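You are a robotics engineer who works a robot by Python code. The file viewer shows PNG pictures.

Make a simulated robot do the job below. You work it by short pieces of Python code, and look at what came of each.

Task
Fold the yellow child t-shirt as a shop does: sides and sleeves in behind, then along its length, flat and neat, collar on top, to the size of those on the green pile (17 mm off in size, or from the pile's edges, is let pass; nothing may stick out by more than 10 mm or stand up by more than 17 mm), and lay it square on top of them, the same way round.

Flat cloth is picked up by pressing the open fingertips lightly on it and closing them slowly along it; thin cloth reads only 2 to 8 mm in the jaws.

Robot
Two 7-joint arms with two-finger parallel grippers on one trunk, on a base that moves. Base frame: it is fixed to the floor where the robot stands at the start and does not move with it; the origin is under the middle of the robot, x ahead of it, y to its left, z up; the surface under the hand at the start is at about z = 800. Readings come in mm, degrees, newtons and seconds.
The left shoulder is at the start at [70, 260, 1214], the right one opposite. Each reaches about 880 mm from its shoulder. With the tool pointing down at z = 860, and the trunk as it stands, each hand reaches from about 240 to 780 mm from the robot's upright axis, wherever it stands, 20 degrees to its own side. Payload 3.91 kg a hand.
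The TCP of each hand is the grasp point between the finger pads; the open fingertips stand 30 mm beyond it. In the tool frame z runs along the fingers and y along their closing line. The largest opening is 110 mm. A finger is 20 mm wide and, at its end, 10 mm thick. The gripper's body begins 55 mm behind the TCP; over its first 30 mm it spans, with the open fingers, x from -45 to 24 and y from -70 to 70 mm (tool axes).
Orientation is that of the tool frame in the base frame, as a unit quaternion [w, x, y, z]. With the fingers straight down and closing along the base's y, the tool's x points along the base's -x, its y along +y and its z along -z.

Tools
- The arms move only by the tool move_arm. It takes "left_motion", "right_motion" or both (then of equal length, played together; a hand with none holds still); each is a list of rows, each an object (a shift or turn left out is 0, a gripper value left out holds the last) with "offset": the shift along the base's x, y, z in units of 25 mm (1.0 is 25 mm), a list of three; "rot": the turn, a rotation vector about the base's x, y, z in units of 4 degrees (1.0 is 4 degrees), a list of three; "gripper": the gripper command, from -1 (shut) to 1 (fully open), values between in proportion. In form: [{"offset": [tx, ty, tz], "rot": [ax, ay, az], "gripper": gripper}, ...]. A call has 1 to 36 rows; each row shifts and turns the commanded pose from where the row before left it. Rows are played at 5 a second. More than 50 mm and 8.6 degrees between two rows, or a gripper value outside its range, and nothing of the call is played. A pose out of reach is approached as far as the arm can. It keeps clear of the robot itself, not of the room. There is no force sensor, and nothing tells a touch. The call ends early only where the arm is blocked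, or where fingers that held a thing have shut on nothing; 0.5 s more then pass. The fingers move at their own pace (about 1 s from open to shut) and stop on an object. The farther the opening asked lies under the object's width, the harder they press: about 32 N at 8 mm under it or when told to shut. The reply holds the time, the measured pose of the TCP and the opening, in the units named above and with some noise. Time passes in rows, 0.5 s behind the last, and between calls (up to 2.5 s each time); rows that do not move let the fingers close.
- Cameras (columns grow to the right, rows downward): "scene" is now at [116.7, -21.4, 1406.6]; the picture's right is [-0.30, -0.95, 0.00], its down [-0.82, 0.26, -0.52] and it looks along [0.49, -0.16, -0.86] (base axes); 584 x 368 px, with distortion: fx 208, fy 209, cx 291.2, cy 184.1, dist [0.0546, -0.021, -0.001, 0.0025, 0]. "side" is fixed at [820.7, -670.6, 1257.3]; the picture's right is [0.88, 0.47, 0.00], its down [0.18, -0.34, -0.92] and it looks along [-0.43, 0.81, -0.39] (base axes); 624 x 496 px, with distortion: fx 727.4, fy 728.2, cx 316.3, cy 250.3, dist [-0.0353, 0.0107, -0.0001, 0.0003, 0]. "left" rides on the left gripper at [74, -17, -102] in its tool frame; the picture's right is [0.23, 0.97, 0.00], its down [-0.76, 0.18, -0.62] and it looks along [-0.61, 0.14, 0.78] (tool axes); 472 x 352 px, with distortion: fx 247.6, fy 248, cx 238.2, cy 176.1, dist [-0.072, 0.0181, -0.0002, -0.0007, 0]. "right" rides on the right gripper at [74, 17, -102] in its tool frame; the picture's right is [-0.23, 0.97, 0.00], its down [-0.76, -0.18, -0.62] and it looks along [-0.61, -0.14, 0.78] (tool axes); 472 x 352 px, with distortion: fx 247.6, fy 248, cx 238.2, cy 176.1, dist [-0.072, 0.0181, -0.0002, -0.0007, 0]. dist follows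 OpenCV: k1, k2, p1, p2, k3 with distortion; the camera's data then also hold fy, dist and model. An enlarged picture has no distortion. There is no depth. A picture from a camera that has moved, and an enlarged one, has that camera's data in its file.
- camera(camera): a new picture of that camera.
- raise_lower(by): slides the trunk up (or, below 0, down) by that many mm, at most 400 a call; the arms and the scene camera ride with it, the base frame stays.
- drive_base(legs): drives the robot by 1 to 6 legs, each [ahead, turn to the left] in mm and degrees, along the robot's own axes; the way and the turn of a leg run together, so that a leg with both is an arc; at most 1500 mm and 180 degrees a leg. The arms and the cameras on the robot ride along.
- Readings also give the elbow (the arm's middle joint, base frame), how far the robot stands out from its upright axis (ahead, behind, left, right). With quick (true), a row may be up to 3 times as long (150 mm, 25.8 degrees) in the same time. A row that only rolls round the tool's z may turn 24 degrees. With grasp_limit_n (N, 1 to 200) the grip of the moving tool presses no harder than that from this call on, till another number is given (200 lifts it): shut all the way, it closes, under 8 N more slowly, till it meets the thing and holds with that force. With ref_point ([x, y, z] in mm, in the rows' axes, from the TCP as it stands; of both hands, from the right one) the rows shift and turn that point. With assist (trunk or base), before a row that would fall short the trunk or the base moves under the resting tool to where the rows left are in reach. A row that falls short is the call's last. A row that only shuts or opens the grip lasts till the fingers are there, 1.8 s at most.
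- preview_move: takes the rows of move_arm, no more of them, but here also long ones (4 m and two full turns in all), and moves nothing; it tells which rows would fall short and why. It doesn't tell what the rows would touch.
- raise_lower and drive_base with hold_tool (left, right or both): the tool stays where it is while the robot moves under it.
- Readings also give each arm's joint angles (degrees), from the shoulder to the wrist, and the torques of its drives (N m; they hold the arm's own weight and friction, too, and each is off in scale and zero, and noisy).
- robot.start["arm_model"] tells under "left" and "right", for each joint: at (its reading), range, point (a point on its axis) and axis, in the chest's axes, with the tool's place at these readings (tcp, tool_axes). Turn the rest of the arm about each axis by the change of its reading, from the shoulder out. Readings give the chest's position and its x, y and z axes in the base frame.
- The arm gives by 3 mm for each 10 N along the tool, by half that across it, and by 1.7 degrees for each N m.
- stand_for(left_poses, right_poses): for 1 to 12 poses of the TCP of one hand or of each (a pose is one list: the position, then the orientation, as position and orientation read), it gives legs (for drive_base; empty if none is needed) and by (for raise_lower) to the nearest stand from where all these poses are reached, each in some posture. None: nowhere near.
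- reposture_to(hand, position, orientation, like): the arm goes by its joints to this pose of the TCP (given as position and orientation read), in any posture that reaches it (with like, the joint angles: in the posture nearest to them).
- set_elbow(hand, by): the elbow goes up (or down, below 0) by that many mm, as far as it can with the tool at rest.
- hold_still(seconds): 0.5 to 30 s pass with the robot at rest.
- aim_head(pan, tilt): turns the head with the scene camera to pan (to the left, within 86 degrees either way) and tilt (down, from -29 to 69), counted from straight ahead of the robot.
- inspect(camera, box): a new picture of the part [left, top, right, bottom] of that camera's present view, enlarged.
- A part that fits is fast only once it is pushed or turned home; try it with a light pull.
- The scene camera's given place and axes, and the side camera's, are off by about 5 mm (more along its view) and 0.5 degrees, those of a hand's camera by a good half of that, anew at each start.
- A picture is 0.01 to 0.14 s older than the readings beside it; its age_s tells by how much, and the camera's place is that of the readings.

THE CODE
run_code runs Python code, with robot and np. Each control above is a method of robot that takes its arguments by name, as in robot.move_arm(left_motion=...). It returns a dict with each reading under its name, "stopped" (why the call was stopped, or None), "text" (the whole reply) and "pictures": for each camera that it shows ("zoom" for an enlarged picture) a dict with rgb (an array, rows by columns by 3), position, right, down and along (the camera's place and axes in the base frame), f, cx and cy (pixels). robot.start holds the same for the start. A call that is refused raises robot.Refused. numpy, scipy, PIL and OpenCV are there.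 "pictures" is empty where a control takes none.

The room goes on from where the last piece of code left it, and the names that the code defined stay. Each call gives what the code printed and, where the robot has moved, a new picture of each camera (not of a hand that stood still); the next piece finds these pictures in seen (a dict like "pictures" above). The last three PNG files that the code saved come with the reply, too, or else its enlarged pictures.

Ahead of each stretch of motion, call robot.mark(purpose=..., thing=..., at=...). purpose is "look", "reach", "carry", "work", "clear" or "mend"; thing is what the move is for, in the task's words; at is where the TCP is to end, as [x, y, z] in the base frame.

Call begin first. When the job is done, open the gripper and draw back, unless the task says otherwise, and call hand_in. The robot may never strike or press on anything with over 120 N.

Request:
begin()

```text
The code runs in /workdir/runs/start0.
time: 0.0
left_position: [608.1, 207.5, 1127.4]
left_orientation: [0.001, 0.0, 1.0, 0.0]
left_opening: 109.9
left_joint angles: [125.1, 13.7, -127.9, 75.6, -71.6, 39.7, 146.9]
left_joint torques: [24.46, -0.3, 7.47, -3.47, 0.44, -0.05, -0.11]
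left_elbow: [386.0, 326.0, 1414.0]
right_position: [460.9, -296.6, 1081.4]
right_orientation: [0.0, 0.001, 1.0, 0.0]
right_opening: 109.9
right_joint angles: [124.9, 42.1, -114.0, 118.7, -78.1, 22.3, 163.6]
right_joint torques: [17.9, -4.04, 7.3, -1.57, -0.01, -0.5, -0.08]
right_elbow: [323.0, -493.0, 1376.0]
trunk travel left (down, up): [-724.0, 216.0]
robot x, y, heading: [0.1, 0.2, -0.1]
stands out: [660.0, 280.0, 410.0, 570.0]
chest position: [0.3, -0.1, 1214.4]
chest axes: [[1.0, 0.0, -0.0002], [0.0, 1.0, 0.0001], [0.0002, -0.0001, 1.0]]
head pan, tilt: [-17.7, 58.9]
at 0 s; pictures: scene, right, left, side
```

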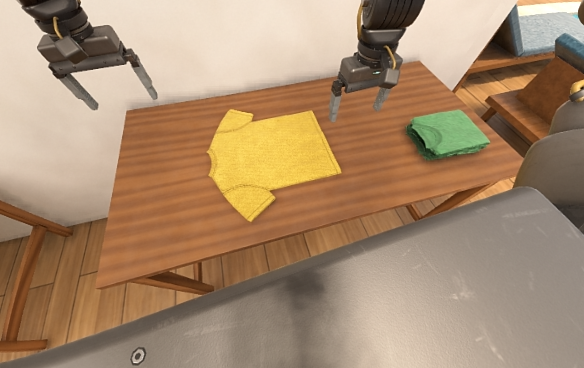

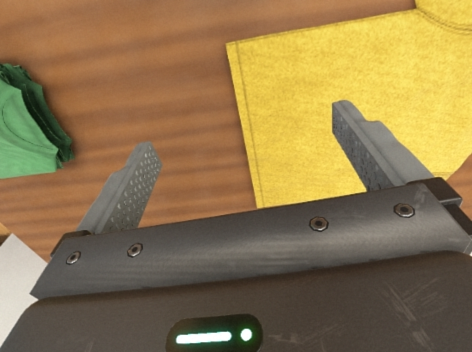

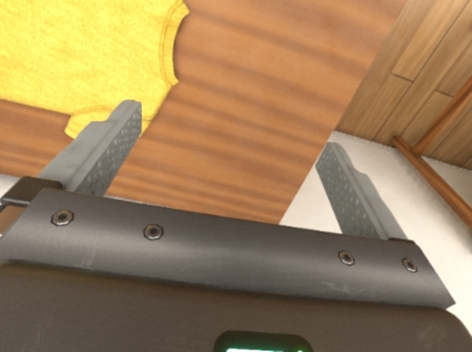

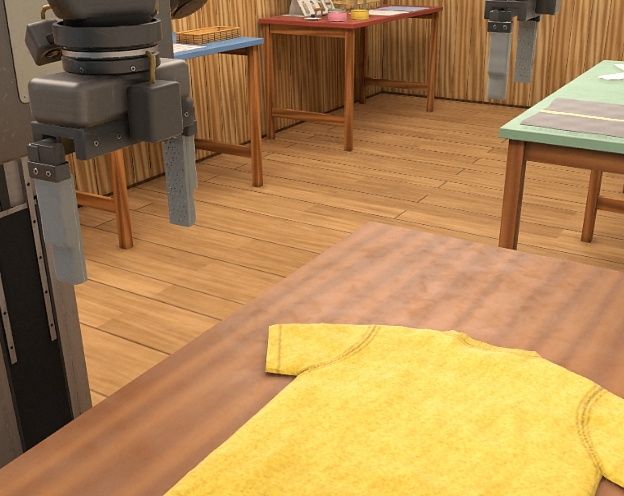

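```python
import numpy as np, cv2
from PIL import Image
print(robot.start.keys())
for k,v in robot.start['pictures'].items():
    print(k,{a:(b if a!='rgb' else b.shape) for a,b in v.items()})
print(robot.start['arm_model'])
z1=robot.inspect(camera='scene',box=[190,90,360,240])
z2=robot.inspect(camera='scene',box=[395,95,505,175])
Z1=z1['pictures']['zoom'];Z2=z2['pictures']['zoom']
for z in (Z1,Z2): print({a:(b if a!='rgb' else b.shape) for a,b in z.items()})
Image.fromarray(Z1['rgb']).save('z1.png');Image.fromarray(Z2['rgb']).save('z2.png')
```

```text
dict_keys(['stopped', 'text', 'time', 'left_position', 'left_orientation', 'left_opening', 'left_joint angles', 'left_joint torques', 'left_elbow', 'right_position', 'right_orientation', 'right_opening', 'right_joint angles', 'right_joint torques', 'right_elbow', 'trunk travel left (down, up)', 'robot x, y, heading', 'stands out', 'chest position', 'chest axes', 'head pan, tilt', 'pictures', 'arm_model'])
scene {'position': array([ 116.7,  -21.4, 1406.6]), 'right': array([-0.3044, -0.9526,  0.    ]), 'down': array([-0.8156,  0.2606, -0.5166]), 'along': array([ 0.4921, -0.1572, -0.8562]), 'f': 208.0, 'cx': 291.2, 'cy': 184.1, 'fy': 209.0, 'dist': array([ 0.0546, -0.021 , -0.001 ,  0.0025,  0.    ]), 'model': 'radial', 'age_s': 0.033, 'rgb': (368, 584, 3)}
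right {'position': array([ 388.3, -279.5, 1183.2]), 'right': array([2.287e-01, 9.735e-01, 7.000e-04]), 'down': array([ 0.7613, -0.1793,  0.6232]), 'along': array([ 0.6067, -0.142 , -0.7821]), 'f': 247.6, 'cx': 238.2, 'cy': 176.1, 'fy': 248.0, 'dist': array([-0.072 ,  0.0181, -0.0002, -0.0007,  0.    ]), 'model': 'radial', 'age_s': 0.045, 'rgb': (352, 472, 3)}
left {'position': array([ 533.7,  189.9, 1229.6]), 'right': array([-2.273e-01,  9.738e-01,  6.000e-04]), 'down': array([0.7612, 0.1773, 0.6238]), 'along': array([ 0.6074,  0.1423, -0.7815]), 'f': 247.6, 'cx': 238.2, 'cy': 176.1, 'fy': 248.0, 'dist': array([-0.072 ,  0.0181, -0.0002, -0.0007,  0.    ]), 'model': 'radial', 'age_s': 0.026, 'rgb': (352, 472, 3)}
side {'position': array([ 820.7, -670.6, 1257.3]), 'right': array([0.8817, 0.4718, 0.    ]), 'down': array([ 0.1837, -0.3432, -0.9211]), 'along': array([-0.4346,  0.8122, -0.3893]), 'f': 727.4, 'cx': 316.3, 'cy': 250.3, 'fy': 728.2, 'dist': array([-0.0353,  0.0107, -0.0001,  0.0003,  0.    ]), 'model': 'radial', 'age_s': 0.085, 'rgb': (496, 624, 3)}
{'left': {'at': [125.12, 13.7, -127.88, 75.57, -71.56, 39.69, 146.86], 'range': [[-66.0, 170.0], [-23.0, 147.0], [-147.0, 147.0], [2.0, 144.0], [-84.0, 84.0], [-115.0, 115.0], [-172.0, 172.0]], 'point': [[69.7, 187.9, 0.1], [69.7, 260.3, 0.1], [159.9, 287.2, 63.5], [386.1, 326.1, 199.4], [565.8, 180.5, 162.9], [607.3, 207.6, 103.3], [607.4, 207.6, 48.3]], 'axis': [[0.0, -1.0, 0.0001], [-0.5755, 0.0001, 0.8178], [-0.7945, -0.2369, -0.5591], [0.3353, 0.5965, -0.7292], [-0.6434, -0.4205, -0.6398], [-0.5468, 0.8373, -0.0003], [-0.0014, -0.0005, 1.0]], 'slides': [False, False, False, False, False, False, False], 'tcp': [607.6, 207.7, -86.7], 'tool_axes': [[-1.0, -0.0002, -0.0014], [-0.0002, 1.0, 0.0005], [0.0014, 0.0005,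 -1.0]]}, 'right': {'at': [124.91, 42.1, -114.05, 118.74, -78.12, 22.31, 163.63], 'range': [[-66.0, 170.0], [-23.0, 147.0], [-147.0, 147.0], [2.0, 144.0], [-84.0, 84.0], [-115.0, 115.0], [-172.0, 172.0]], 'point': [[69.7, -187.7, 0.1], [69.7, -260.0, 0.1], [138.8, -336.1, 48.3], [322.8, -492.7, 161.4], [432.0, -288.1, 129.1], [460.3, -296.5, 57.3], [460.3, -296.5, 2.3]], 'axis': [[0.0, -1.0, 0.0001], [0.5724, -0.0001, -0.82], [0.6084, -0.6704, 0.4248], [-0.2987, 0.3025, 0.9052], [0.887, -0.2621, 0.3803], [0.2832, 0.9591, 0.0004], [0.0007, 0.0001, -1.0]], 'slides': [False, False, False, False, False, False, False], 'tcp': [460.4, -296.4, -132.7], 'tool_axes': [[-1.0, 0.0015, -0.0007], [0.0015, 1.0, 0.0001], [0.0007, 0.0001, -1.0]]}}
{'position': array([ 116.7,  -21.4, 1406.6]), 'right': array([-0.3044, -0.9526,  0.    ]), 'down': array([-0.8156,  0.2606, -0.5166]), 'along': array([ 0.4921, -0.1572, -0.8562]), 'f': 522.8, 'cx': 332.3, 'cy': 232.7, 'age_s': 0.033, 'rgb': (372, 584, 3)}
{'position': array([ 116.7,  -21.4, 1406.6]), 'right': array([-0.3044, -0.9526,  0.    ]), 'down': array([-0.8156,  0.2606, -0.5166]), 'along': array([ 0.4921, -0.1572, -0.8562]), 'f': 990.8, 'cx': -438.7, 'cy': 412.7, 'age_s': 0.033, 'rgb': (372, 584, 3)}
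at 0 s; pictures: z1.png, z2.png
```

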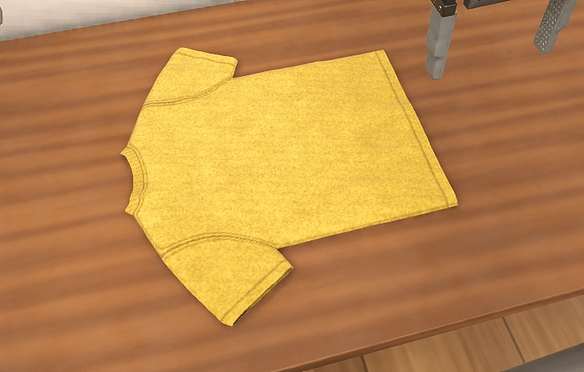

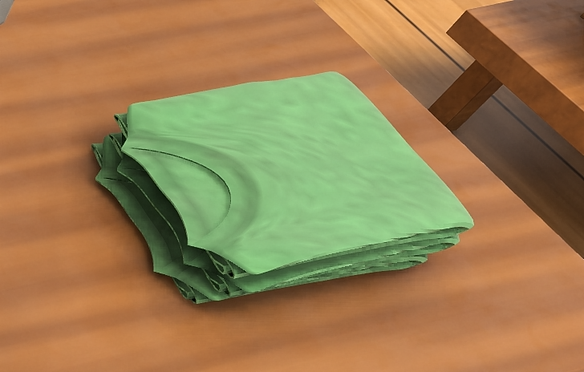

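```python
def proj(c,P):
    P=np.asarray(P,float); d=P-c['position']
    z=d@c['along']; x=d@c['right']/z; y=d@c['down']/z
    if 'dist' in c and c['dist'] is not None:
        k1,k2,p1,p2,k3=c['dist']; r2=x*x+y*y
        rad=1+k1*r2+k2*r2**2+k3*r2**3
        xd=x*rad+2*p1*x*y+p2*(r2+2*x*x); yd=y*rad+p1*(r2+2*y*y)+2*p2*x*y
        bad=(r2>3.2)|(z<=0)
        x=np.where(bad,-1e3,xd);y=np.where(bad,-1e3,yd)
    return np.stack([c['f']*x+c['cx'],c.get('fy',c['f'])*y+c['cy']],-1)
def ray(c,uv):
    u,v=uv
    if 'dist' in c and c['dist'] is not None:
        K=np.array([[c['f'],0,c['cx']],[0,c.get('fy',c['f']),c['cy']],[0,0,1]])
        x,y=cv2.undistortPointsIter(np.array([[[u,v]]],float),K,np.array(c['dist']),None,None,(3,100,1e-9))[0,0]
    else:
        x=(u-c['cx'])/c['f'];y=(v-c['cy'])/c.get('fy',c['f'])
    d=c['along']+x*c['right']+y*c['down']; return d/np.linalg.norm(d)
def onz(c,uv,z=800):
    d=ray(c,uv); return c['position']+d*(z-c['position'][2])/d[2]
def tri(obs):
    A=np.zeros((3,3));b=np.zeros(3)
    for c,uv in obs:
        d=ray(c,uv);M=np.eye(3)-np.outer(d,d);A+=M;b+=M@c['position']
    p=np.linalg.solve(A,b)
    return p,[np.round(proj(c,p)-np.array(uv),1) for c,uv in obs]
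def ortho(c,xr,yr,z=800,s=1.5,grid=50):
    # image: up=+x, left=+y
    xs=np.arange(xr[1],xr[0],-1/s); ys=np.arange(yr[1],yr[0],-1/s)
    X,Y=np.meshgrid(xs,ys,indexing='ij')
    uv=proj(c,np.stack([X,Y,np.full_like(X,z)],-1)).astype(np.float32)
    im=cv2.remap(np.ascontiguousarray(c['rgb']),uv[...,0],uv[...,1],cv2.INTER_CUBIC)
    if grid:
        o=im.copy()
        for x in range(int(np.ceil(xr[0]/grid)*grid),int(xr[1])+1,grid):
            r=int(round((xr[1]-x)*s)); cv2.line(o,(0,r),(im.shape[1],r),(0,0,255),1)
        for y in range(int(np.ceil(yr[0]/grid)*grid),int(yr[1])+1,grid):
            q=int(round((yr[1]-y)*s)); cv2.line(o,(q,0),(q,im.shape[0]),(0,0,255),1)
        im=cv2.addWeighted(im,0.7,o,0.3,0)
        for x in range(int(np.ceil(xr[0]/grid)*grid),int(xr[1])+1,grid):
            r=int(round((xr[1]-x)*s)); cv2.putText(im,str(x),(2,r-2),0,0.4,(255,255,255),1)
        for y in range(int(np.ceil(yr[0]/grid)*grid),int(yr[1])+1,grid):
            q=int(round((yr[1]-y)*s)); cv2.putText(im,str(y),(q+2,12),0,0.4,(255,255,255),1)
    return im
def save(im,n): Image.fromarray(im).save(n)
S0=robot.start['pictures']
save(ortho(S0['scene'],(200,950),(-900,450),s=0.8,grid=100),'o1.png')
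save(ortho(Z1,(300,850),(-300,220),s=1.6),'o2.png')
save(ortho(S0['side'],(300,850),(-300,220),s=1.6),'o3.png')
```

```text
at 0 s; pictures: o1.png, o2.png, o3.png
```

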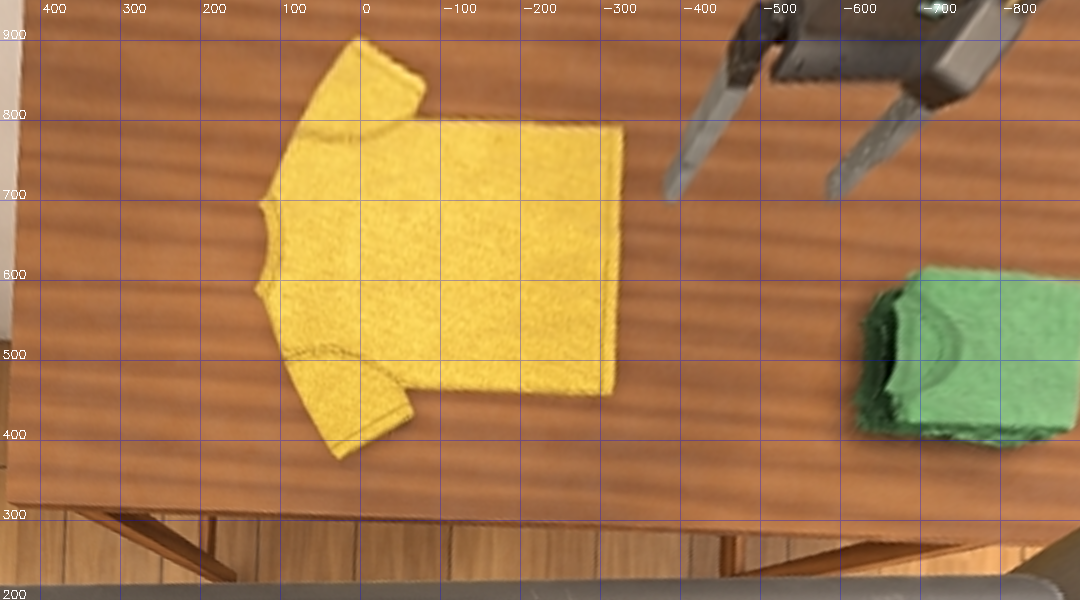

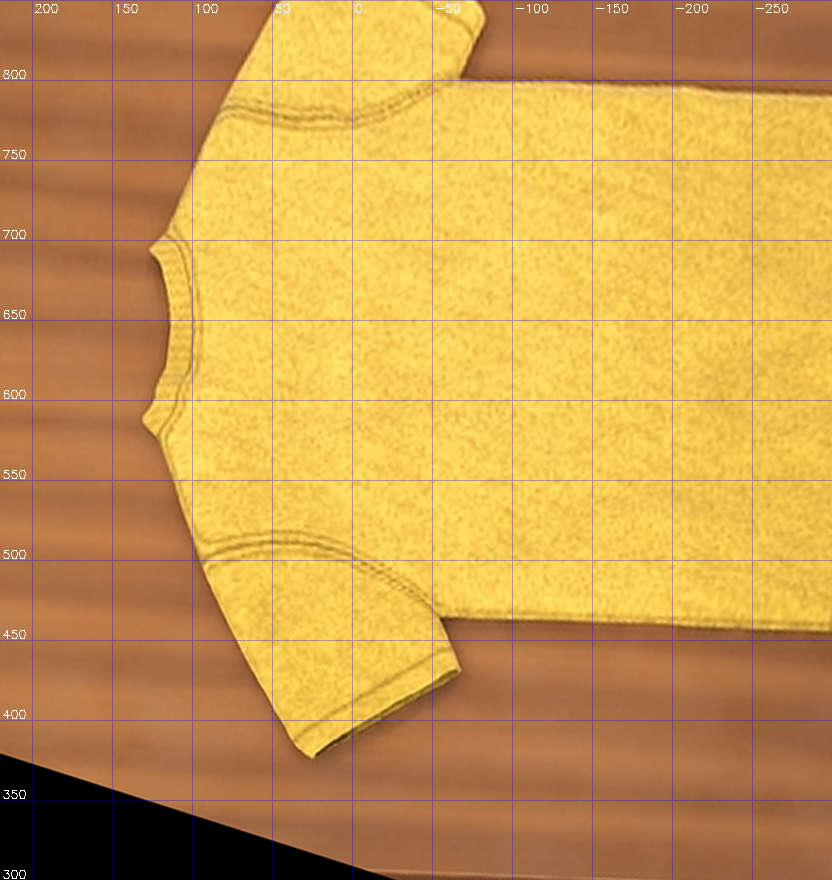

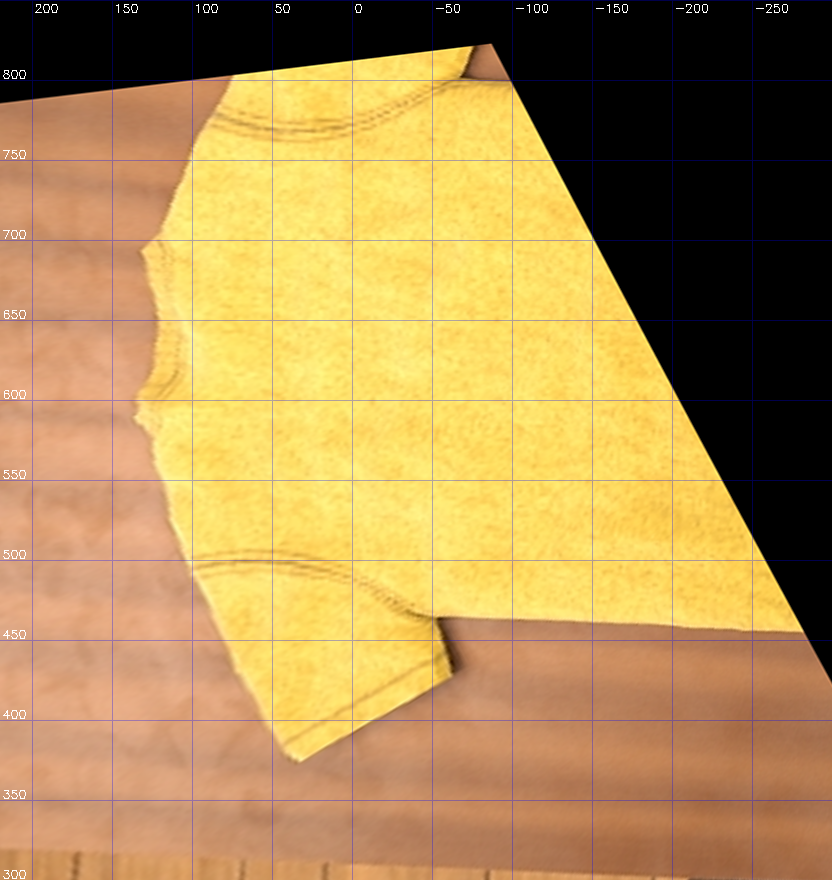

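```python
R1=robot.inspect(camera='right',box=[0,50,110,190])['pictures']['zoom']
D1=robot.inspect(camera='side',box=[250,300,400,410])['pictures']['zoom']
save(R1['rgb'],'a.png');save(D1['rgb'],'b.png')
save(np.hstack([ortho(S0['right'],(300,920),(-400,220),s=1.0),ortho(S0['left'],(300,920),(-400,220),s=1.0)]),'c.png')
```

```text
at 0 s; pictures: a.png, b.png, c.png
```

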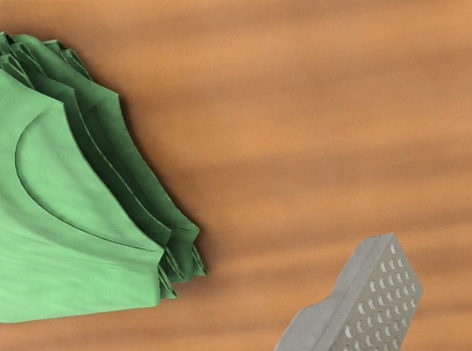

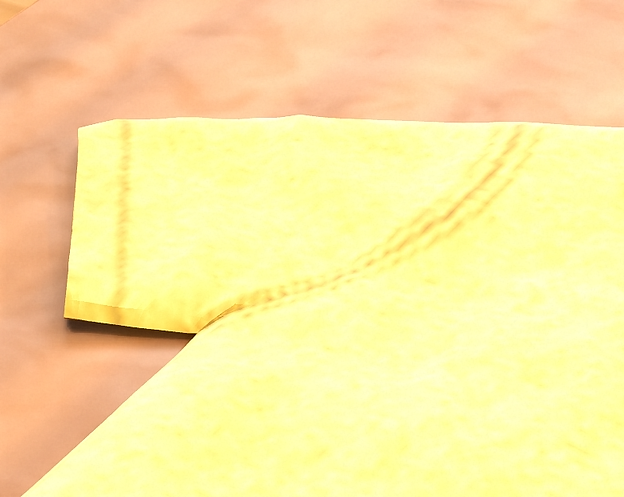

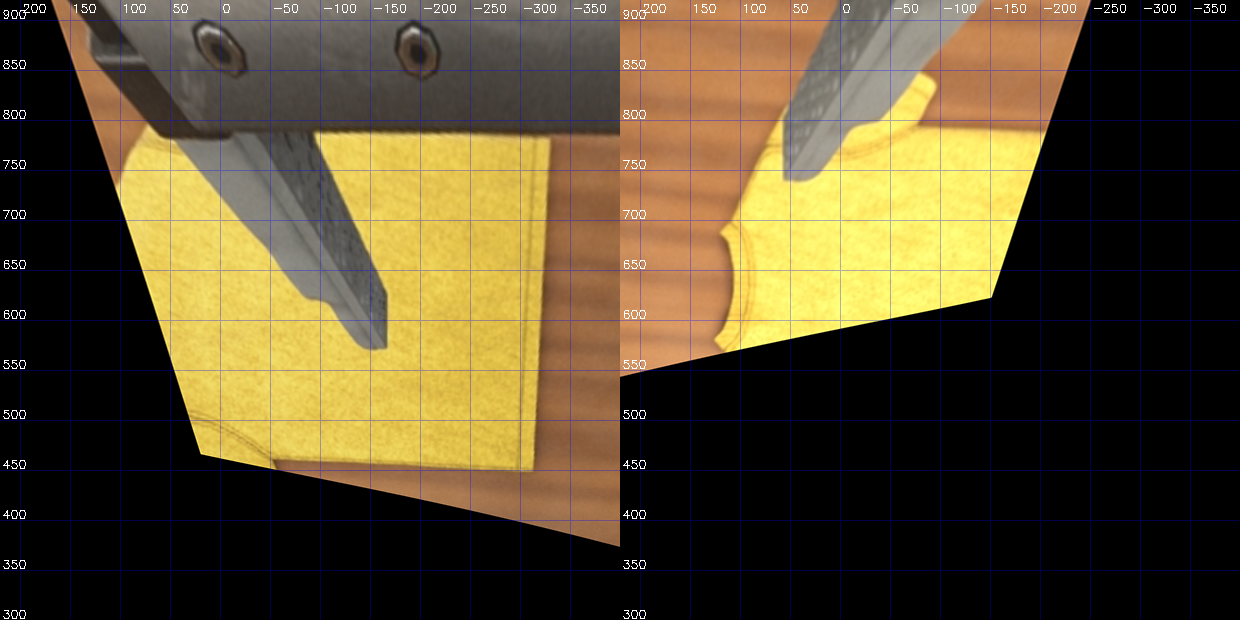

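```python
print(tri([(Z2,(121,149)),(R1,(163,250))]))
print(tri([(Z2,(189,246)),(R1,(62,101))]))
print(tri([(Z2,(154,272)),(R1,(118,95))]))
print(tri([(Z2,(95,179)),(R1,(199,230))]))
for z in (830,840,850):
    print(z,[np.round(onz(Z2,p,z)[:2]) for p in [(130,104),(335,72),(473,224),(250,274),(121,149),(189,246)]])
print(tri([(Z1,(457,205)),(S0['right'],(226,43))]))
print(tri([(Z1,(232,326)),(D1,(78,128))]))
print(tri([(Z1,(293,267)),(D1,(65,316))]))
print(tri([(Z1,(120,153)),(S0['left'],(179,81))]))
print(tri([(Z1,(125,211)),(S0['left'],(189,12))]))
Z3=robot.inspect(camera='scene',box=[400,105,450,165])['pictures']['zoom']
Z4=robot.inspect(camera='scene',box=[440,105,495,165])['pictures']['zoom']
save(np.hstack([Z3['rgb'],Z4['rgb']]),'a.png')
save(ortho(Z2,(350,650),(-920,-580),z=840,s=2.5),'b.png')
```

```text
(array([ 513.536373  , -586.77965734,  875.98159387]), [array([ 0.8, -0.5]), array([ 1. , -0.4])])
(array([ 424.1825196 , -587.86935242,  864.52067156]), [array([-0.4,  0.2]), array([-0.7,  0.1])])
(array([ 433.48885906, -590.1606123 ,  824.30099072]), [array([ 0.5, -0.2]), array([ 0.6, -0.2])])
(array([ 522.11603225, -592.49917676,  834.93174343]), [array([ 1.5, -0.6]), array([ 1.7, -0.5])])
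830 [array([ 591., -673.]), array([ 571., -863.]), array([ 396., -846.]), array([ 407., -651.]), array([ 548., -635.]), array([ 444., -624.])]
840 [array([ 582., -661.]), array([ 563., -849.]), array([ 391., -831.]), array([ 402., -640.]), array([ 540., -624.]), array([ 438., -614.])]
850 [array([ 574., -650.]), array([ 555., -834.]), array([ 387., -817.]), array([ 397., -629.]), array([ 533., -614.]), array([ 433., -604.])]
(array([ 448.71613918, -309.1785978 ,  809.8375192 ]), [array([1. , 0.5]), array([1. , 0.6])])
(array([376.39542916,  25.89714679, 802.31492574]), [array([-1.4, -0.9]), array([-5.9,  2.7])])
(array([430.51686972, -67.17919797, 802.98856794]), [array([-0.7, -0.4]), array([-3.4,  1.4])])
(array([683.09071719, 123.74868677, 811.77273605]), [array([ 0. , -0.1]), array([ 0.1, -0. ])])
(array([580.09541523, 128.30851657, 808.87953733]), [array([ 0.3, -0.3]), array([ 0.4, -0.1])])
at 0 s; pictures: a.png, b.png
```

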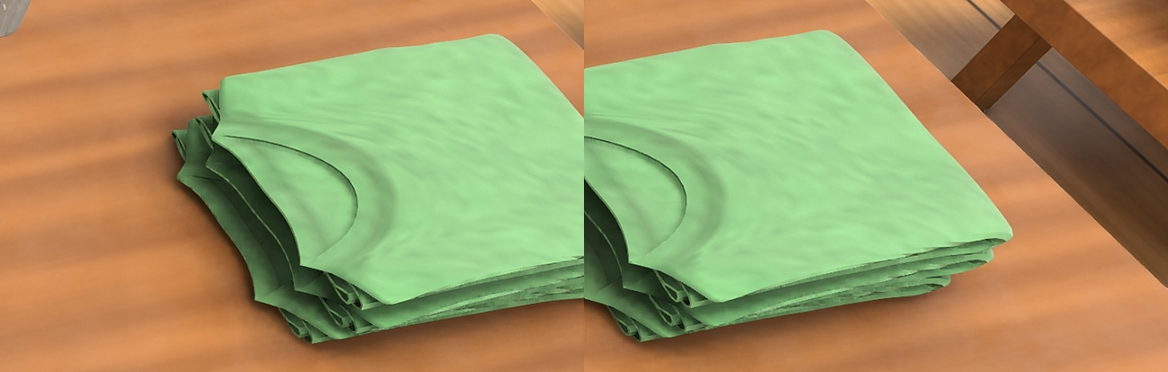

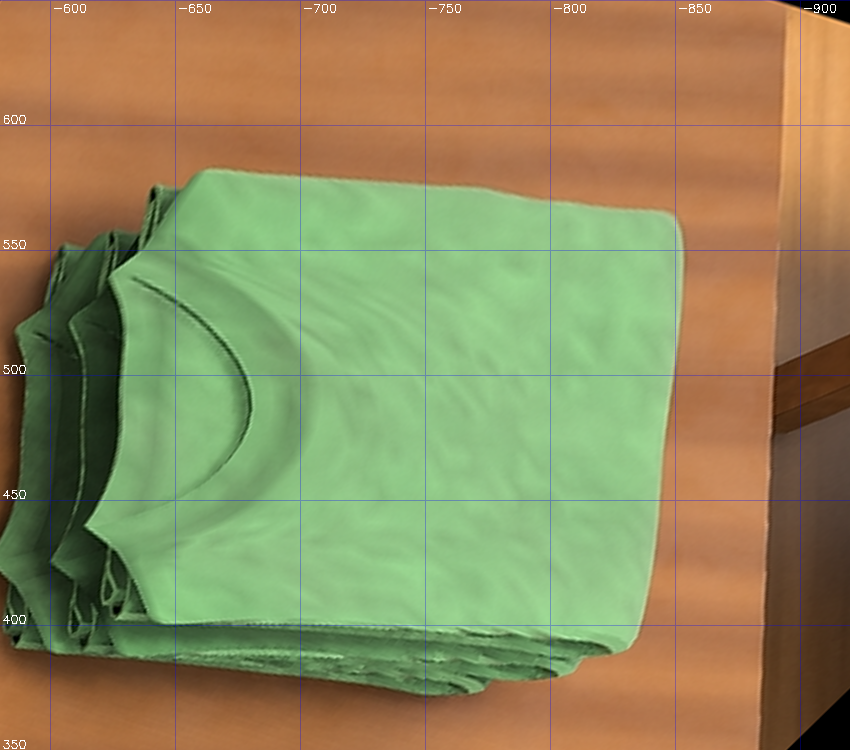

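```python
c=S0['side']
for uv in [(90,405),(75,290),(72,420),(60,425),(20,445),(45,200),(20,160)]:
    d=ray(c,uv); print(uv,[np.round(c['position']+d*(y-c['position'][1])/d[1]) for y in (-100,0,100)])
for uv in [(0,470),(372,222),(624,272)]: print(np.round(onz(c,uv)))
c=S0['scene']
for uv in [(97,287),(126,110),(419,61),(523,157)]: print('table',np.round(onz(c,uv)))
for uv in [(212,291),(201,282),(418,217),(412,207)]: print('floor',np.round(onz(c,uv,0)))
D2=robot.inspect(camera='side',box=[0,150,200,496])['pictures']['zoom']
save(D2['rgb'],'a.png')
q=[0,0,1,0]
r=robot.stand_for(left_poses=[[885,-10,828]+q,[400,20,828]+q],right_poses=[[790,-310,828]+q,[460,-300,828]+q]); print(r)
```

```text
(90, 405) [array([ 173., -100.,  692.]), array([ 60.,   0., 593.]), array([-54., 100., 494.])]
(75, 290) [array([ 177., -100.,  863.]), array([ 64.,   0., 794.]), array([-49., 100., 725.])]
(72, 420) [array([ 133., -100.,  654.]), array([ 13.,   0., 548.]), array([-108.,  100.,  442.])]
(60, 425) [array([ 107., -100.,  636.]), array([-18.,   0., 527.]), array([-143.,  100.,  419.])]
(20, 445) [array([  10., -100.,  565.]), array([-132.,    0.,  444.]), array([-274.,  100.,  323.])]
(45, 200) [array([ 147., -100.,  976.]), array([ 29.,   0., 926.]), array([-89., 100., 877.])]
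(20, 160) [array([ 114., -100., 1021.]), array([ -9.,   0., 979.]), array([-133.,  100.,  938.])]
[ 298. -329.  800.]
[337. 444. 800.]
[761. 429. 800.]
table [324. 437. 800.]
table [1020.  419.  800.]
table [ 955. -963.  800.]
table [ 322. -945.  800.]
floor [363. 397.   0.]
floor [433. 455.   0.]
floor [  394. -1051.     0.]
floor [  473. -1057.     0.]
{'stopped': None, 'text': 'legs: [[0.0, -14.0], [309.2, 0.0], [0.0, -1.0]]\nby: 100.0', 'legs': [[0.0, -14.0], [309.2, 0.0], [0.0, -1.0]], 'by': 100.0, 'pictures': {}}
at 0 s; pictures: scene, side, a.png
```

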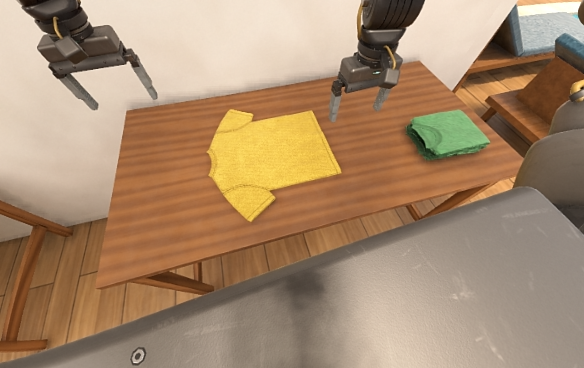

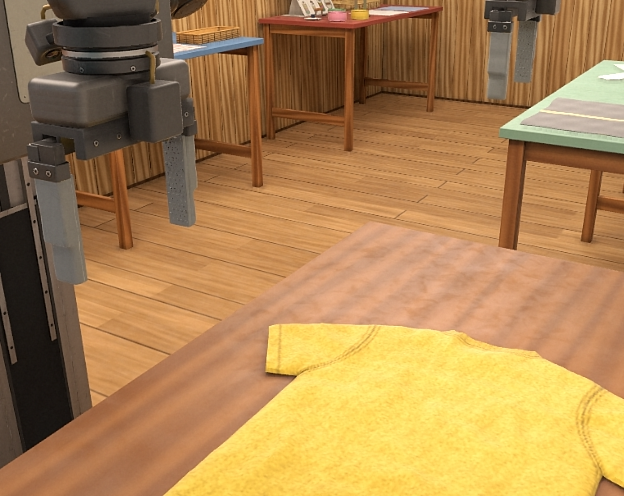

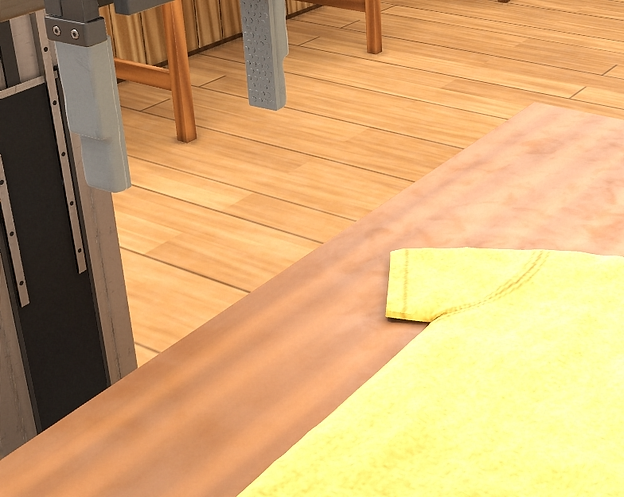

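```python
from scipy.spatial.transform import Rotation as Rot, Slerp
from scipy.optimize import least_squares
AM=robot.start['arm_model']
def fk(side,q,full=False):
    m=AM[side]; R=np.eye(3); t=np.zeros(3); pts=[]
    for i in range(7):
        p=np.array(m['point'][i]);a=np.array(m['axis'][i]);a=a/np.linalg.norm(a)
        pts.append(R@p+t)
        Ri=Rot.from_rotvec(a*np.radians(q[i]-m['at'][i])).as_matrix()
        t=R@(p-Ri@p)+t; R=R@Ri
    tcp=R@np.array(m['tcp'])+t; Rt=R@np.array(m['tool_axes']).T
    return (tcp,Rt,np.array(pts)) if full else (tcp,Rt)
R0=Rot.from_quat([0,1,0,0])
def ori(yaw=0,tx=0,ty=0):
    # yaw about z from the start pose, then lean about base x / y (deg)
    return Rot.from_rotvec(np.radians([tx,ty,0]))*Rot.from_euler('z',yaw,degrees=True)*R0
def ik(side,p,R,base=(0,0,0),cz=1214.4,q0=None):
    B=Rot.from_euler('z',base[2],degrees=True)
    pc=B.inv().apply(np.array(p,float)-[base[0],base[1],cz]); Rc=(B.inv()*R).as_matrix()
    m=AM[side]; rg=np.array(m['range']); q0=np.array(m['at'] if q0 is None else q0,float)
    q0=np.clip(q0,rg[:,0]+3.1,rg[:,1]-3.1)
    def f(q):
        t,Rt=fk(side,q)
        return np.r_[t-pc,Rot.from_matrix(Rt@Rc.T).as_rotvec()*300,(q-q0)*0.01]
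    s=least_squares(f,q0,bounds=(rg[:,0]+3,rg[:,1]-3),max_nfev=60)
    pts=fk(side,s.x,True)[2]
    return s.x,np.linalg.norm(s.fun[:6]),B.apply(pts)+[base[0],base[1],cz]
import time
tests={'near':(([390,15,830],ori(-92)),([460,-290,830],ori(88))),
'nearEnd':(([700,5,845],ori(-92,0,30)),([600,-296,845],ori(88,0,30))),
'far':(([880,-10,830],ori(-92)),([775,-305,830],ori(88))),
'farEnd':(([560,5,850],ori(-92,0,-30)),([635,-300,850],ori(88,0,-30)))}
for base in [(130,-60,-10),(180,-100,0),(200,-130,0),(230,-130,0),(200,-200,10)]:
  for cz in (1214,1130):
    out=[]
    for k,(l,r) in tests.items():
        ql=np.array(AM['left']['at']);ql[6]-=90;qr=np.array(AM['right']['at']);qr[6]-=90
        out.append((k,round(ik('left',*l,base,cz,ql)[1]),round(ik('right',*r,base,cz,qr)[1])))
    print(base,cz,out)
```

```text
(130, -60, -10) 1214 [('near', 2, 0), ('nearEnd', 0, 0), ('far', 28, 0), ('farEnd', 0, 0)]
(130, -60, -10) 1130 [('near', 41, 0), ('nearEnd', 0, 0), ('far', 19, 0), ('farEnd', 0, 0)]
(180, -100, 0) 1214 [('near', 17, 4), ('nearEnd', 0, 0), ('far', 19, 0), ('farEnd', 0, 0)]
(180, -100, 0) 1130 [('near', 58, 43), ('nearEnd', 0, 0), ('far', 10, 0), ('farEnd', 10, 0)]
(200, -130, 0) 1214 [('near', 40, 8), ('nearEnd', 0, 0), ('far', 0, 0), ('farEnd', 0, 0)]
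(200, -130, 0) 1130 [('near', 85, 48), ('nearEnd', 0, 0), ('far', 0, 0), ('farEnd', 37, 0)]
(230, -130, 0) 1214 [('near', 53, 25), ('nearEnd', 0, 0), ('far', 0, 0), ('farEnd', 20, 0)]
(230, -130, 0) 1130 [('near', 101, 68), ('nearEnd', 0, 0), ('far', 0, 0), ('farEnd', 58, 17)]
(200, -200, 10) 1214 [('near', 34, 9), ('nearEnd', 0, 0), ('far', 26, 0), ('farEnd', 0, 0)]
(200, -200, 10) 1130 [('near', 79, 50), ('nearEnd', 0, 0), ('far', 16, 0), ('farEnd', 22, 7)]
at 0 s; pictures: none, as the robot has not moved
```

```python
def q2R(q): return Rot.from_quat([q[1],q[2],q[3],q[0]])
def R2q(R): x,y,z,w=R.as_quat(); return [w,x,y,z]
ST=dict(robot.start)
CMD={s:[np.array(ST[s+'_position'],float),q2R(ST[s+'_orientation']),1.0] for s in ('left','right')}
def g_of(mm): return float(np.clip(mm/55.0-1,-1,1))
def rows_from(cur,poses):
    p,R,g=cur; rows=[]
    for P,Q,G in poses:
        row={'offset':[float(a) for a in (np.array(P)-p)/25],'rot':[float(a) for a in np.degrees((Q*R.inv()).as_rotvec())/4]}
        if G is not None: row['gripper']=float(G)
        rows.append(row); p=np.array(P,float);R=Q
    return rows
def prev(L,Rr):
    try:
        r=robot.preview_move(left_motion=rows_from(CMD['left'],L),right_motion=rows_from(CMD['right'],Rr)); return r['text']
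    except robot.Refused as e: return 'REFUSED '+str(e)
def pair(c,ang,d,z,lean=0,spl=0):
    # ang: direction from right hand to left hand (deg from +x); cameras outward
    e=np.array([np.cos(np.radians(ang)),np.sin(np.radians(ang)),0]); c=np.array([c[0],c[1],z],float)
    n=np.cross([0,0,1],e)
    Lr=Rot.from_rotvec(e*np.radians(lean))*Rot.from_rotvec(n*np.radians(spl))*ori(ang-180)
    Rr=Rot.from_rotvec(e*np.radians(lean))*Rot.from_rotvec(-n*np.radians(spl))*ori(ang)
    return (c+e*d/2,Lr,None),(c-e*d/2,Rr,None)
for d in (140,120,100):
  for spl in (0,15):
    seq=[pair((480,0),90,400,1000),pair((480,0),90,d,1000,0,spl),pair((480,0),135,d,1000,0,spl),pair((480,0),170,d,950,0,spl),pair((480,0),90,d,1000,0,spl),pair((480,0),20,d,1000,0,spl)]
    print(d,spl,prev([s[0] for s in seq],[s[1] for s in seq]))
```

```text
140 0 left hand would fall short: row 4, 5 (row 4: joint 5, 7 at its end (1 is at the shoulder); short by 26.0 mm and 14.0 degrees; another posture of the arm reaches the last pose; with assist the robot looks for a place from which the rows are in reach)
right hand would fall short: row 5, 6 (row 5: the arm would meet the other arm; short by 68.0 mm and 53.0 degrees; another posture of the arm reaches the last pose; with assist the robot looks for a place from which the rows are in reach)
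140 15 left hand would fall short: row 4, 5 (row 4: joint 7 at its end (1 is at the shoulder); short by 43.0 mm and 23.0 degrees; another posture of the arm reaches the last pose; with assist the robot looks for a place from which the rows are in reach)
right hand would fall short: row 6 (row 6: joint 5, 7 at its end (1 is at the shoulder); short by 15.0 mm and 12.0 degrees; another posture of the arm reaches the last pose; with assist the robot looks for a place from which the rows are in reach)
120 0 left hand would fall short: row 4, 5 (row 4: the arm would meet the other arm; short by 26.0 mm and 15.0 degrees; another posture of the arm reaches the last pose; with assist the robot looks for a place from which the rows are in reach)
right hand would fall short: row 4, 6 (row 4: the arm would meet the other arm; short by 7.0 mm and 4.0 degrees; another posture of the arm reaches the last pose; with assist the robot looks for a place from which the rows are in reach)
120 15 left hand would fall short: row 4, 5 (row 4: joint 5, 7 at its end (1 is at the shoulder); short by 36.0 mm and 21.0 degrees; another posture of the arm reaches the last pose; with assist the robot looks for a place from which the rows are in reach)
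right hand would fall short: row 6 (row 6: joint 5, 7 at its end (1 is at the shoulder); short by 12.0 mm and 11.0 degrees; another posture of the arm reaches the last pose; with assist the robot looks for a place from which the rows are in reach)
100 0 left hand would fall short: row 4, 5, 6 (row 4: the arm would meet the other arm; short by 53.0 mm and 32.0 degrees; another posture of the arm reaches the last pose; with assist the robot looks for a place from which the rows are in reach)
right hand would fall short: row 4, 6 (row 4: the arm would meet the other arm; short by 53.0 mm and 32.0 degrees; another posture of the arm reaches the last pose; with assist the robot looks for a place from which the rows are in reach)
100 15 left hand would fall short: row 4, 5 (row 4: joint 7 at its end (1 is at the shoulder); short by 33.0 mm and 20.0 degrees; another posture of the arm reaches the last pose; with assist the robot looks for a place from which the rows are in reach)
right hand would fall short: row 6 (row 6: joint 5, 7 at its end (1 is at the shoulder); short by 9.0 mm and 9.0 degrees; another posture of the arm reaches the last pose; with assist the robot looks for a place from which the rows are in reach)
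at 0 s; pictures: scene, side
```

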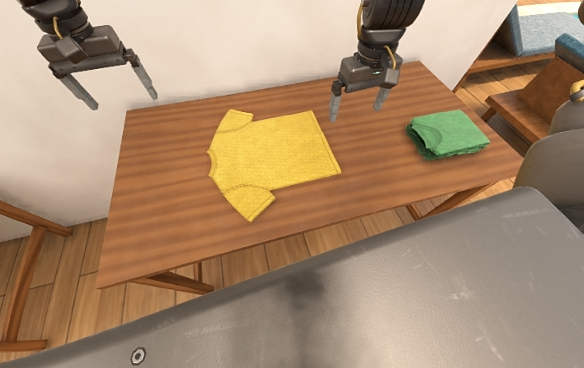

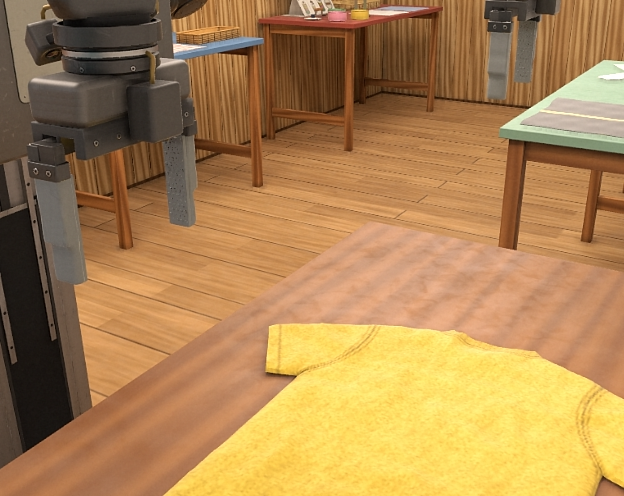

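```python
BASE=np.array([0,0,0.]); CZ=1214.4
def emu(seq,base,cz=1214.4):
    Bn=Rot.from_euler('z',BASE[2]-base[2],degrees=True)
    def T(t): 
        return (Bn.apply(np.array(t[0],float)-[base[0],base[1],cz])+[BASE[0],BASE[1],CZ],Bn*t[1],None)
    return [T(s[0]) for s in seq],[T(s[1]) for s in seq]
def ptest(seq,base,cz=1214.4,pre=None):
    L,Rr=emu(seq,base,cz)
    h=pair((450,0),90,400,1000); 
    hl,hr=emu([h],(0,0,0),1214.4)
    t=prev(hl+L,hr+Rr)
    import re
    t=re.sub(r'; (another|with assist|no other|the trunk)[^\n]*','',t).replace(' (1 is at the shoulder)','').replace('hand would fall short','').replace('\n',' | ')
    return t
hem=lambda a:[pair((617,-300),a,130,900),pair((617,-300),a,130,830),pair((625,-100),a,130,1030),pair((634,90),a,130,855)]
t0=time.time()
for base in [(200,-130,0),(200,-200,20),(200,-300,30),(200,-300,45),(200,-400,35),(200,-400,50),(150,-300,40)]:
    print(base,ptest(hem(177.5),base))
for base in [(200,-130,0),(200,-130,-25),(200,-130,-45),(200,0,-30),(200,50,-45)]:
    print('L far',base,ptest(hem(-2.5),base))
print(time.time()-t0)
```

```text
(200, -130, 0) left : row 2, 3, 4, 5 (row 2: joint 5, 7 at its end; short by 119.0 mm and 27.0 degrees; the last pose is in reach with the trunk moved by -50.0 mm | right : row 4, 5 (row 4: the arm would meet the other arm; short by 195.0 mm and 0.0 degrees; no clear posture reaches the last pose from here; it does with the tool turned by [30.0, -1.0, 0.0] degrees about the base axes
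(200, -200, 20) left : row 2, 3, 4, 5 (row 2: joint 2, 5, 7 at its end; short by 80.0 mm and 12.0 degrees | right : row 5 (row 5: the arm would meet the other arm; short by 76.0 mm and 0.0 degrees; no clear posture reaches the last pose from here; it does with the base 100.0 mm ahead and 0.0 to the left; it does with the tool turned by [14.0, -6.0, 0.0] degrees about the base axes
(200, -300, 30) left : row 2, 3, 4 (row 2: joint 2, 5 at its end; short by 41.0 mm and 6.0 degrees | right : row 5 (row 5: the arm would meet the other arm; short by 77.0 mm and 0.0 degrees; no clear posture reaches the last pose from here; it does with the base 100.0 mm ahead and 0.0 to the left; it does with the tool turned by [13.0, -8.0, 0.0] degrees about the base axes
(200, -300, 45) left : row 2, 3, 4 (row 2: joint 2, 5 at its end; short by 132.0 mm and 11.0 degrees
(200, -400, 35) left : row 5 (row 5: the arm would meet the other arm; short by 226.0 mm and 0.0 degrees | right : row 5 (row 5: the arm would meet the other arm; short by 139.0 mm and 0.0 degrees; no clear posture reaches the last pose from here; it does with the base 200.0 mm ahead and 0.0 to the left
(200, -400, 50) left : row 2, 3, 4, 5 (row 2: joint 2, 5 at its end; short by 70.0 mm and 6.0 degrees | right : row 5 (row 5: the arm would meet the other arm; short by 32.0 mm and 0.0 degrees
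(150, -300, 40) left : row 2, 3, 4 (row 2: joint 2, 5 at its end; short by 120.0 mm and 12.0 degrees | right : row 5 (row 5: the arm would meet the other arm; short by 63.0 mm and 0.0 degrees
L far (200, -130, 0) left : row 2, 3, 4 (row 2: the arm would meet the other arm; short by 70.0 mm and 16.0 degrees | right : row 2, 3, 4, 5 (row 2: joint 3, 7 at its end; short by 40.0 mm and 26.0 degrees; no clear posture reaches the last pose from here; it does with the tool turned by [22.0, 20.0, 0.0] degrees about the base axes
L far (200, -130, -25) right : row 2, 3, 4, 5 (row 2: joint 5, 7 at its end; short by 15.0 mm and 4.0 degrees; no clear posture reaches the last pose from here
L far (200, -130, -45) left : row 4, 5 (row 4: joint 3, 4 at its end; short by 29.0 mm and 0.0 degrees | right : row 4, 5 (row 4: joint 2, 5 at its end; short by 249.0 mm and 0.0 degrees; no clear posture reaches the last pose from here
L far (200, 0, -30) right : row 4, 5 (row 4: joint 5, 7 at its end; short by 107.0 mm and 0.0 degrees; no clear posture reaches the last pose from here
L far (200, 50, -45) right : row 5 (row 5: joint 2, 5 at its end; short by 249.0 mm and 0.0 degrees; no clear posture reaches the last pose from here
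6.68211817741394
at 0 s; pictures: scene, side
```

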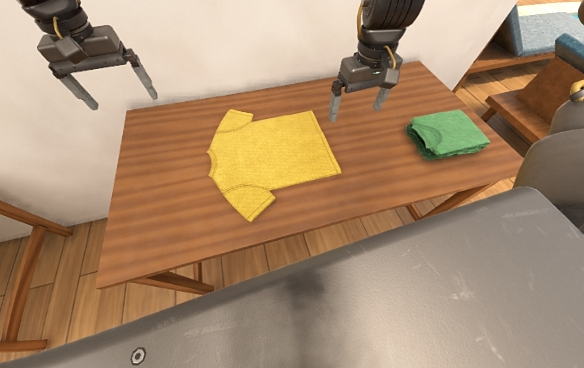

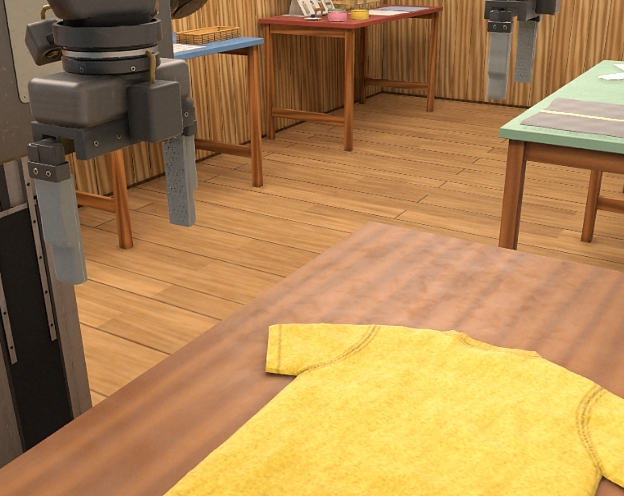

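```python
def hemseq(a,spl=0,lean=0): 
    return [pair((617,-300),a,145,900,0,spl),pair((617,-300),a,145,830,0,spl),pair((625,-100),a,145,1020,lean/2,spl),pair((634,85),a,145,860,lean,spl)]
t0=time.time()
for cz in (1214,1120):
  for base in [(200,-400,40),(200,-450,45),(200,-480,55),(160,-400,35),(220,-350,35),(220,-400,45)]:
    for spl in (0,10):
        print(cz,base,spl,ptest(hemseq(177.5,spl),base,cz)[:230])
print(time.time()-t0)
```

```text
1214 (200, -400, 40) 0 right : row 5 (row 5: joint 2, 3 at its end; short by 75.0 mm and 0.0 degrees; no clear posture reaches the last pose from here; it does with the base 100.0 mm ahead and 0.0 to the left; it does with the tool turned by [22.0, -20.
1214 (200, -400, 40) 10 right : row 5 (row 5: joint 3 at its end; short by 90.0 mm and 0.0 degrees; no clear posture reaches the last pose from here; it does with the base 100.0 mm ahead and 0.0 to the left
1214 (200, -450, 45) 0 right : row 5 (row 5: joint 3 at its end; short by 106.0 mm and 0.0 degrees; no clear posture reaches the last pose from here; it does with the base 100.0 mm ahead and 0.0 to the left and the trunk moved by -150.0
1214 (200, -450, 45) 10 right : row 5 (row 5: joint 3 at its end; short by 117.0 mm and 0.0 degrees; no clear posture reaches the last pose from here; it does with the base 100.0 mm ahead and 0.0 to the left and the trunk moved by -150.0
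1214 (200, -480, 55) 0 left : row 2, 3, 4, 5 (row 2: joint 2, 5 at its end; short by 33.0 mm and 3.0 degrees | right : row 5 (row 5: joint 3 at its end; short by 81.0 mm and 0.0 degrees; no clear posture reaches the last pose from here; it does with the
1214 (200, -480, 55) 10 right : row 5 (row 5: joint 3 at its end; short by 91.0 mm and 0.0 degrees; no clear posture reaches the last pose from here; it does with the base 100.0 mm ahead and 0.0 to the left
1214 (160, -400, 35) 0 right : row 5 (row 5: joint 2, 3 at its end; short by 134.0 mm and 0.0 degrees; no clear posture reaches the last pose from here; it does with the base 200.0 mm ahead and 0.0 to the left
1214 (160, -400, 35) 10 right : row 5 (row 5: joint 3 at its end; short by 156.0 mm and 0.0 degrees; no clear posture reaches the last pose from here; it does with the base 200.0 mm ahead and 0.0 to the left
1214 (220, -350, 35) 0 left : row 2, 3 (row 2: joint 2, 5, 7 at its end; short by 16.0 mm and 2.0 degrees | right : row 5 (row 5: joint 2, 3 at its end; short by 50.0 mm and 0.0 degrees; no clear posture reaches the last pose from here; it does with the
1214 (220, -350, 35) 10 left : row 2, 3, 4 (row 2: joint 5, 7 at its end; short by 61.0 mm and 9.0 degrees | right : row 5 (row 5: joint 2, 3 at its end; short by 50.0 mm and 0.0 degrees; no clear posture reaches the last pose from here; it does with the
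1214 (220, -400, 45) 0 left : row 2, 3 (row 2: joint 2, 5 at its end; short by 26.0 mm and 3.0 degrees | right : row 5 (row 5: joint 3 at its end; short by 37.0 mm and 0.0 degrees
1214 (220, -400, 45) 10 left : row 2, 3 (row 2: joint 2, 5 at its end; short by 10.0 mm and 1.0 degrees | right : row 5 (row 5: joint 3 at its end; short by 46.0 mm and 0.0 degrees; the last pose is in reach with the trunk moved by -50.0 mm
1120 (200, -400, 40) 0 left : row 2 (row 2: the arm would meet the robot's body; short by 9.0 mm and 1.0 degrees | right : row 5 (row 5: the arm would meet the other arm; short by 78.0 mm and 0.0 degrees; no clear posture reaches the last pose from here
1120 (200, -400, 40) 10 right : row 5 (row 5: joint 3 at its end; short by 86.0 mm and 0.0 degrees; no clear posture reaches the last pose from here; it does with the base 100.0 mm ahead and 0.0 to the left; it does with the tool turned by [22.0, -20.0, 
1120 (200, -450, 45) 0 right : row 5 (row 5: the arm would meet the other arm; short by 116.0 mm and 0.0 degrees; no clear posture reaches the last pose from here; it does with the base 100.0 mm ahead and 0.0 to the left; it does with the tool turned by
1120 (200, -450, 45) 10 right : row 5 (row 5: joint 3 at its end; short by 121.0 mm and 0.0 degrees; no clear posture reaches the last pose from here; it does with the base 200.0 mm ahead and 0.0 to the left
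1120 (200, -480, 55) 0 left : row 2, 3, 4, 5 (row 2: joint 2, 5 at its end; short by 26.0 mm and 2.0 degrees | right : row 5 (row 5: joint 3 at its end; short by 84.0 mm and 0.0 degrees; no clear posture reaches the last pose from here; it does with the
1120 (200, -480, 55) 10 right : row 5 (row 5: joint 3 at its end; short by 94.0 mm and 0.0 degrees; no clear posture reaches the last pose from here; it does with the base 100.0 mm ahead and 0.0 to the left; it does with the tool turned by [16.0, -25.0, 
1120 (160, -400, 35) 0 right : row 5 (row 5: the arm would meet the other arm; short by 162.0 mm and 0.0 degrees; no clear posture reaches the last pose from here; it does with the base 200.0 mm ahead and 0.0 to the left
1120 (160, -400, 35) 10 right : row 5 (row 5: joint 3 at its end; short by 165.0 mm and 0.0 degrees; no clear posture reaches the last pose from here; it does with the base 200.0 mm ahead and 0.0 to the left
1120 (220, -350, 35) 0 left : row 2, 3, 4 (row 2: joint 5, 7 at its end; short by 41.0 mm and 6.0 degrees | right : row 5 (row 5: joint 2, 3 at its end; short by 39.0 mm and 0.0 degrees; no clear posture reaches the last pose from here; it does with the
1120 (220, -350, 35) 10 left : row 2, 3, 4 (row 2: joint 5, 7 at its end; short by 78.0 mm and 12.0 degrees | right : row 5 (row 5: joint 2, 3 at its end; short by 37.0 mm and 0.0 degrees; no clear posture reaches the last pose from here; it does with th
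1120 (220, -400, 45) 0 left : row 2, 3 (row 2: the arm would meet the robot's body; short by 33.0 mm and 4.0 degrees | right : row 5 (row 5: the arm would meet the other arm; short by 28.0 mm and 0.0 degrees
1120 (220, -400, 45) 10 left : row 2, 3 (row 2: joint 2, 7 at its end; short by 6.0 mm and 1.0 degrees | right : row 5 (row 5: joint 3 at its end; short by 37.0 mm and 0.0 degrees
10.270915269851685
at 0 s; pictures: scene, side
```

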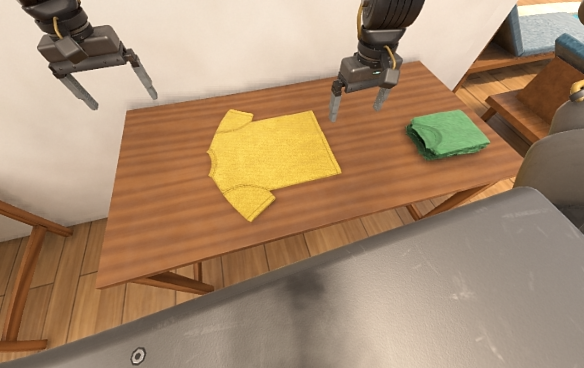

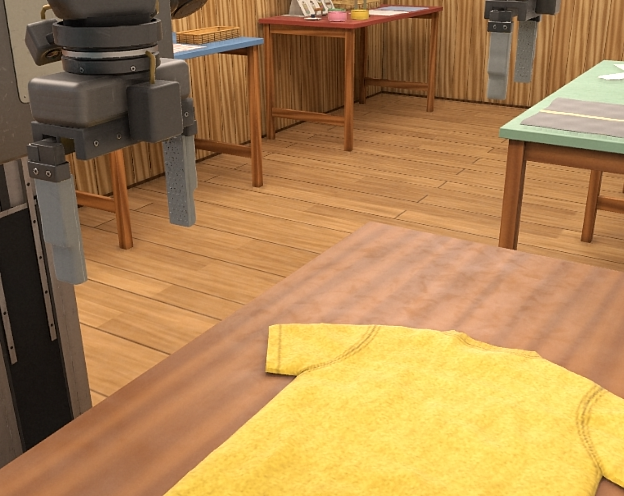

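```python
def ok(t): return 'OK' if 'short' not in t else t[:110]
a=177.5
ph={'hemA':[pair((617,-300),a,145,900),pair((617,-300),a,145,830),pair((625,-130),a,145,1000)],
'hemB':[pair((625,-130),a,145,1000,10),pair((634,85),a,145,860,25)],
'pick':[pair((625,-90),a,130,900,0),pair((625,-90),a,130,830,0),pair((625,0),a,130,1000,0),pair((625,30),a,130,1130,0)]}
for xy in [(200,-200),(200,-280)]:
    for k,hs in (('hemA',(-10,0,10,20)),('hemB',(30,40,50,60)),('pick',(30,40,50))):
        for h in hs: print(xy,k,h,ok(ptest(ph[k],xy+(h,))))
```

```text
(200, -200) hemA -10 left : row 2, 3, 4 (row 2: joint 5, 7 at its end; short by 102.0 mm and 36.0 degrees | right : row 4 (row 4: t
(200, -200) hemA 0 left : row 2, 3, 4 (row 2: joint 5, 7 at its end; short by 110.0 mm and 29.0 degrees | right : row 4 (row 4: t
(200, -200) hemA 10 left : row 2, 3, 4 (row 2: joint 5, 7 at its end; short by 107.0 mm and 22.0 degrees
(200, -200) hemA 20 left : row 2, 3, 4 (row 2: joint 2, 5, 7 at its end; short by 87.0 mm and 14.0 degrees
(200, -200) hemB 30 left : row 2, 3 (row 2: joint 5, 7 at its end; short by 6.0 mm and 1.0 degrees | right : row 3 (row 3: joint 2
(200, -200) hemB 40 OK
(200, -200) hemB 50 left : row 2, 3 (row 2: the arm would meet the robot's body; short by 67.0 mm and 6.0 degrees
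(200, -200) hemB 60 left : row 2, 3 (row 2: the arm would meet the robot's body; short by 137.0 mm and 7.0 degrees
(200, -200) pick 30 OK
(200, -200) pick 40 OK
(200, -200) pick 50 left : row 2, 3, 4 (row 2: joint 2, 5 at its end; short by 66.0 mm and 5.0 degrees
(200, -280) hemA -10 left : row 2, 3, 4 (row 2: joint 7 at its end; short by 83.0 mm and 37.0 degrees; the last pose is in reach wi
(200, -280) hemA 0 left : row 2, 3, 4 (row 2: joint 7 at its end; short by 91.0 mm and 30.0 degrees | right : row 4 (row 4: the a
(200, -280) hemA 10 left : row 2, 3, 4 (row 2: joint 5, 7 at its end; short by 88.0 mm and 22.0 degrees
(200, -280) hemA 20 left : row 2, 3, 4 (row 2: joint 5, 7 at its end; short by 76.0 mm and 13.0 degrees
(200, -280) hemB 30 left : row 3 (row 3: the arm would meet the other arm; short by 156.0 mm and 9.0 degrees | right : row 3 (row 
(200, -280) hemB 40 right : row 3 (row 3: joint 3 at its end; short by 65.0 mm and 3.0 degrees
(200, -280) hemB 50 right : row 3 (row 3: joint 3 at its end; short by 22.0 mm and 1.0 degrees
(200, -280) hemB 60 left : row 2, 3 (row 2: joint 2 at its end; short by 68.0 mm and 4.0 degrees
(200, -280) pick 30 OK
(200, -280) pick 40 OK
(200, -280) pick 50 OK
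at 0 s; pictures: scene, side
```

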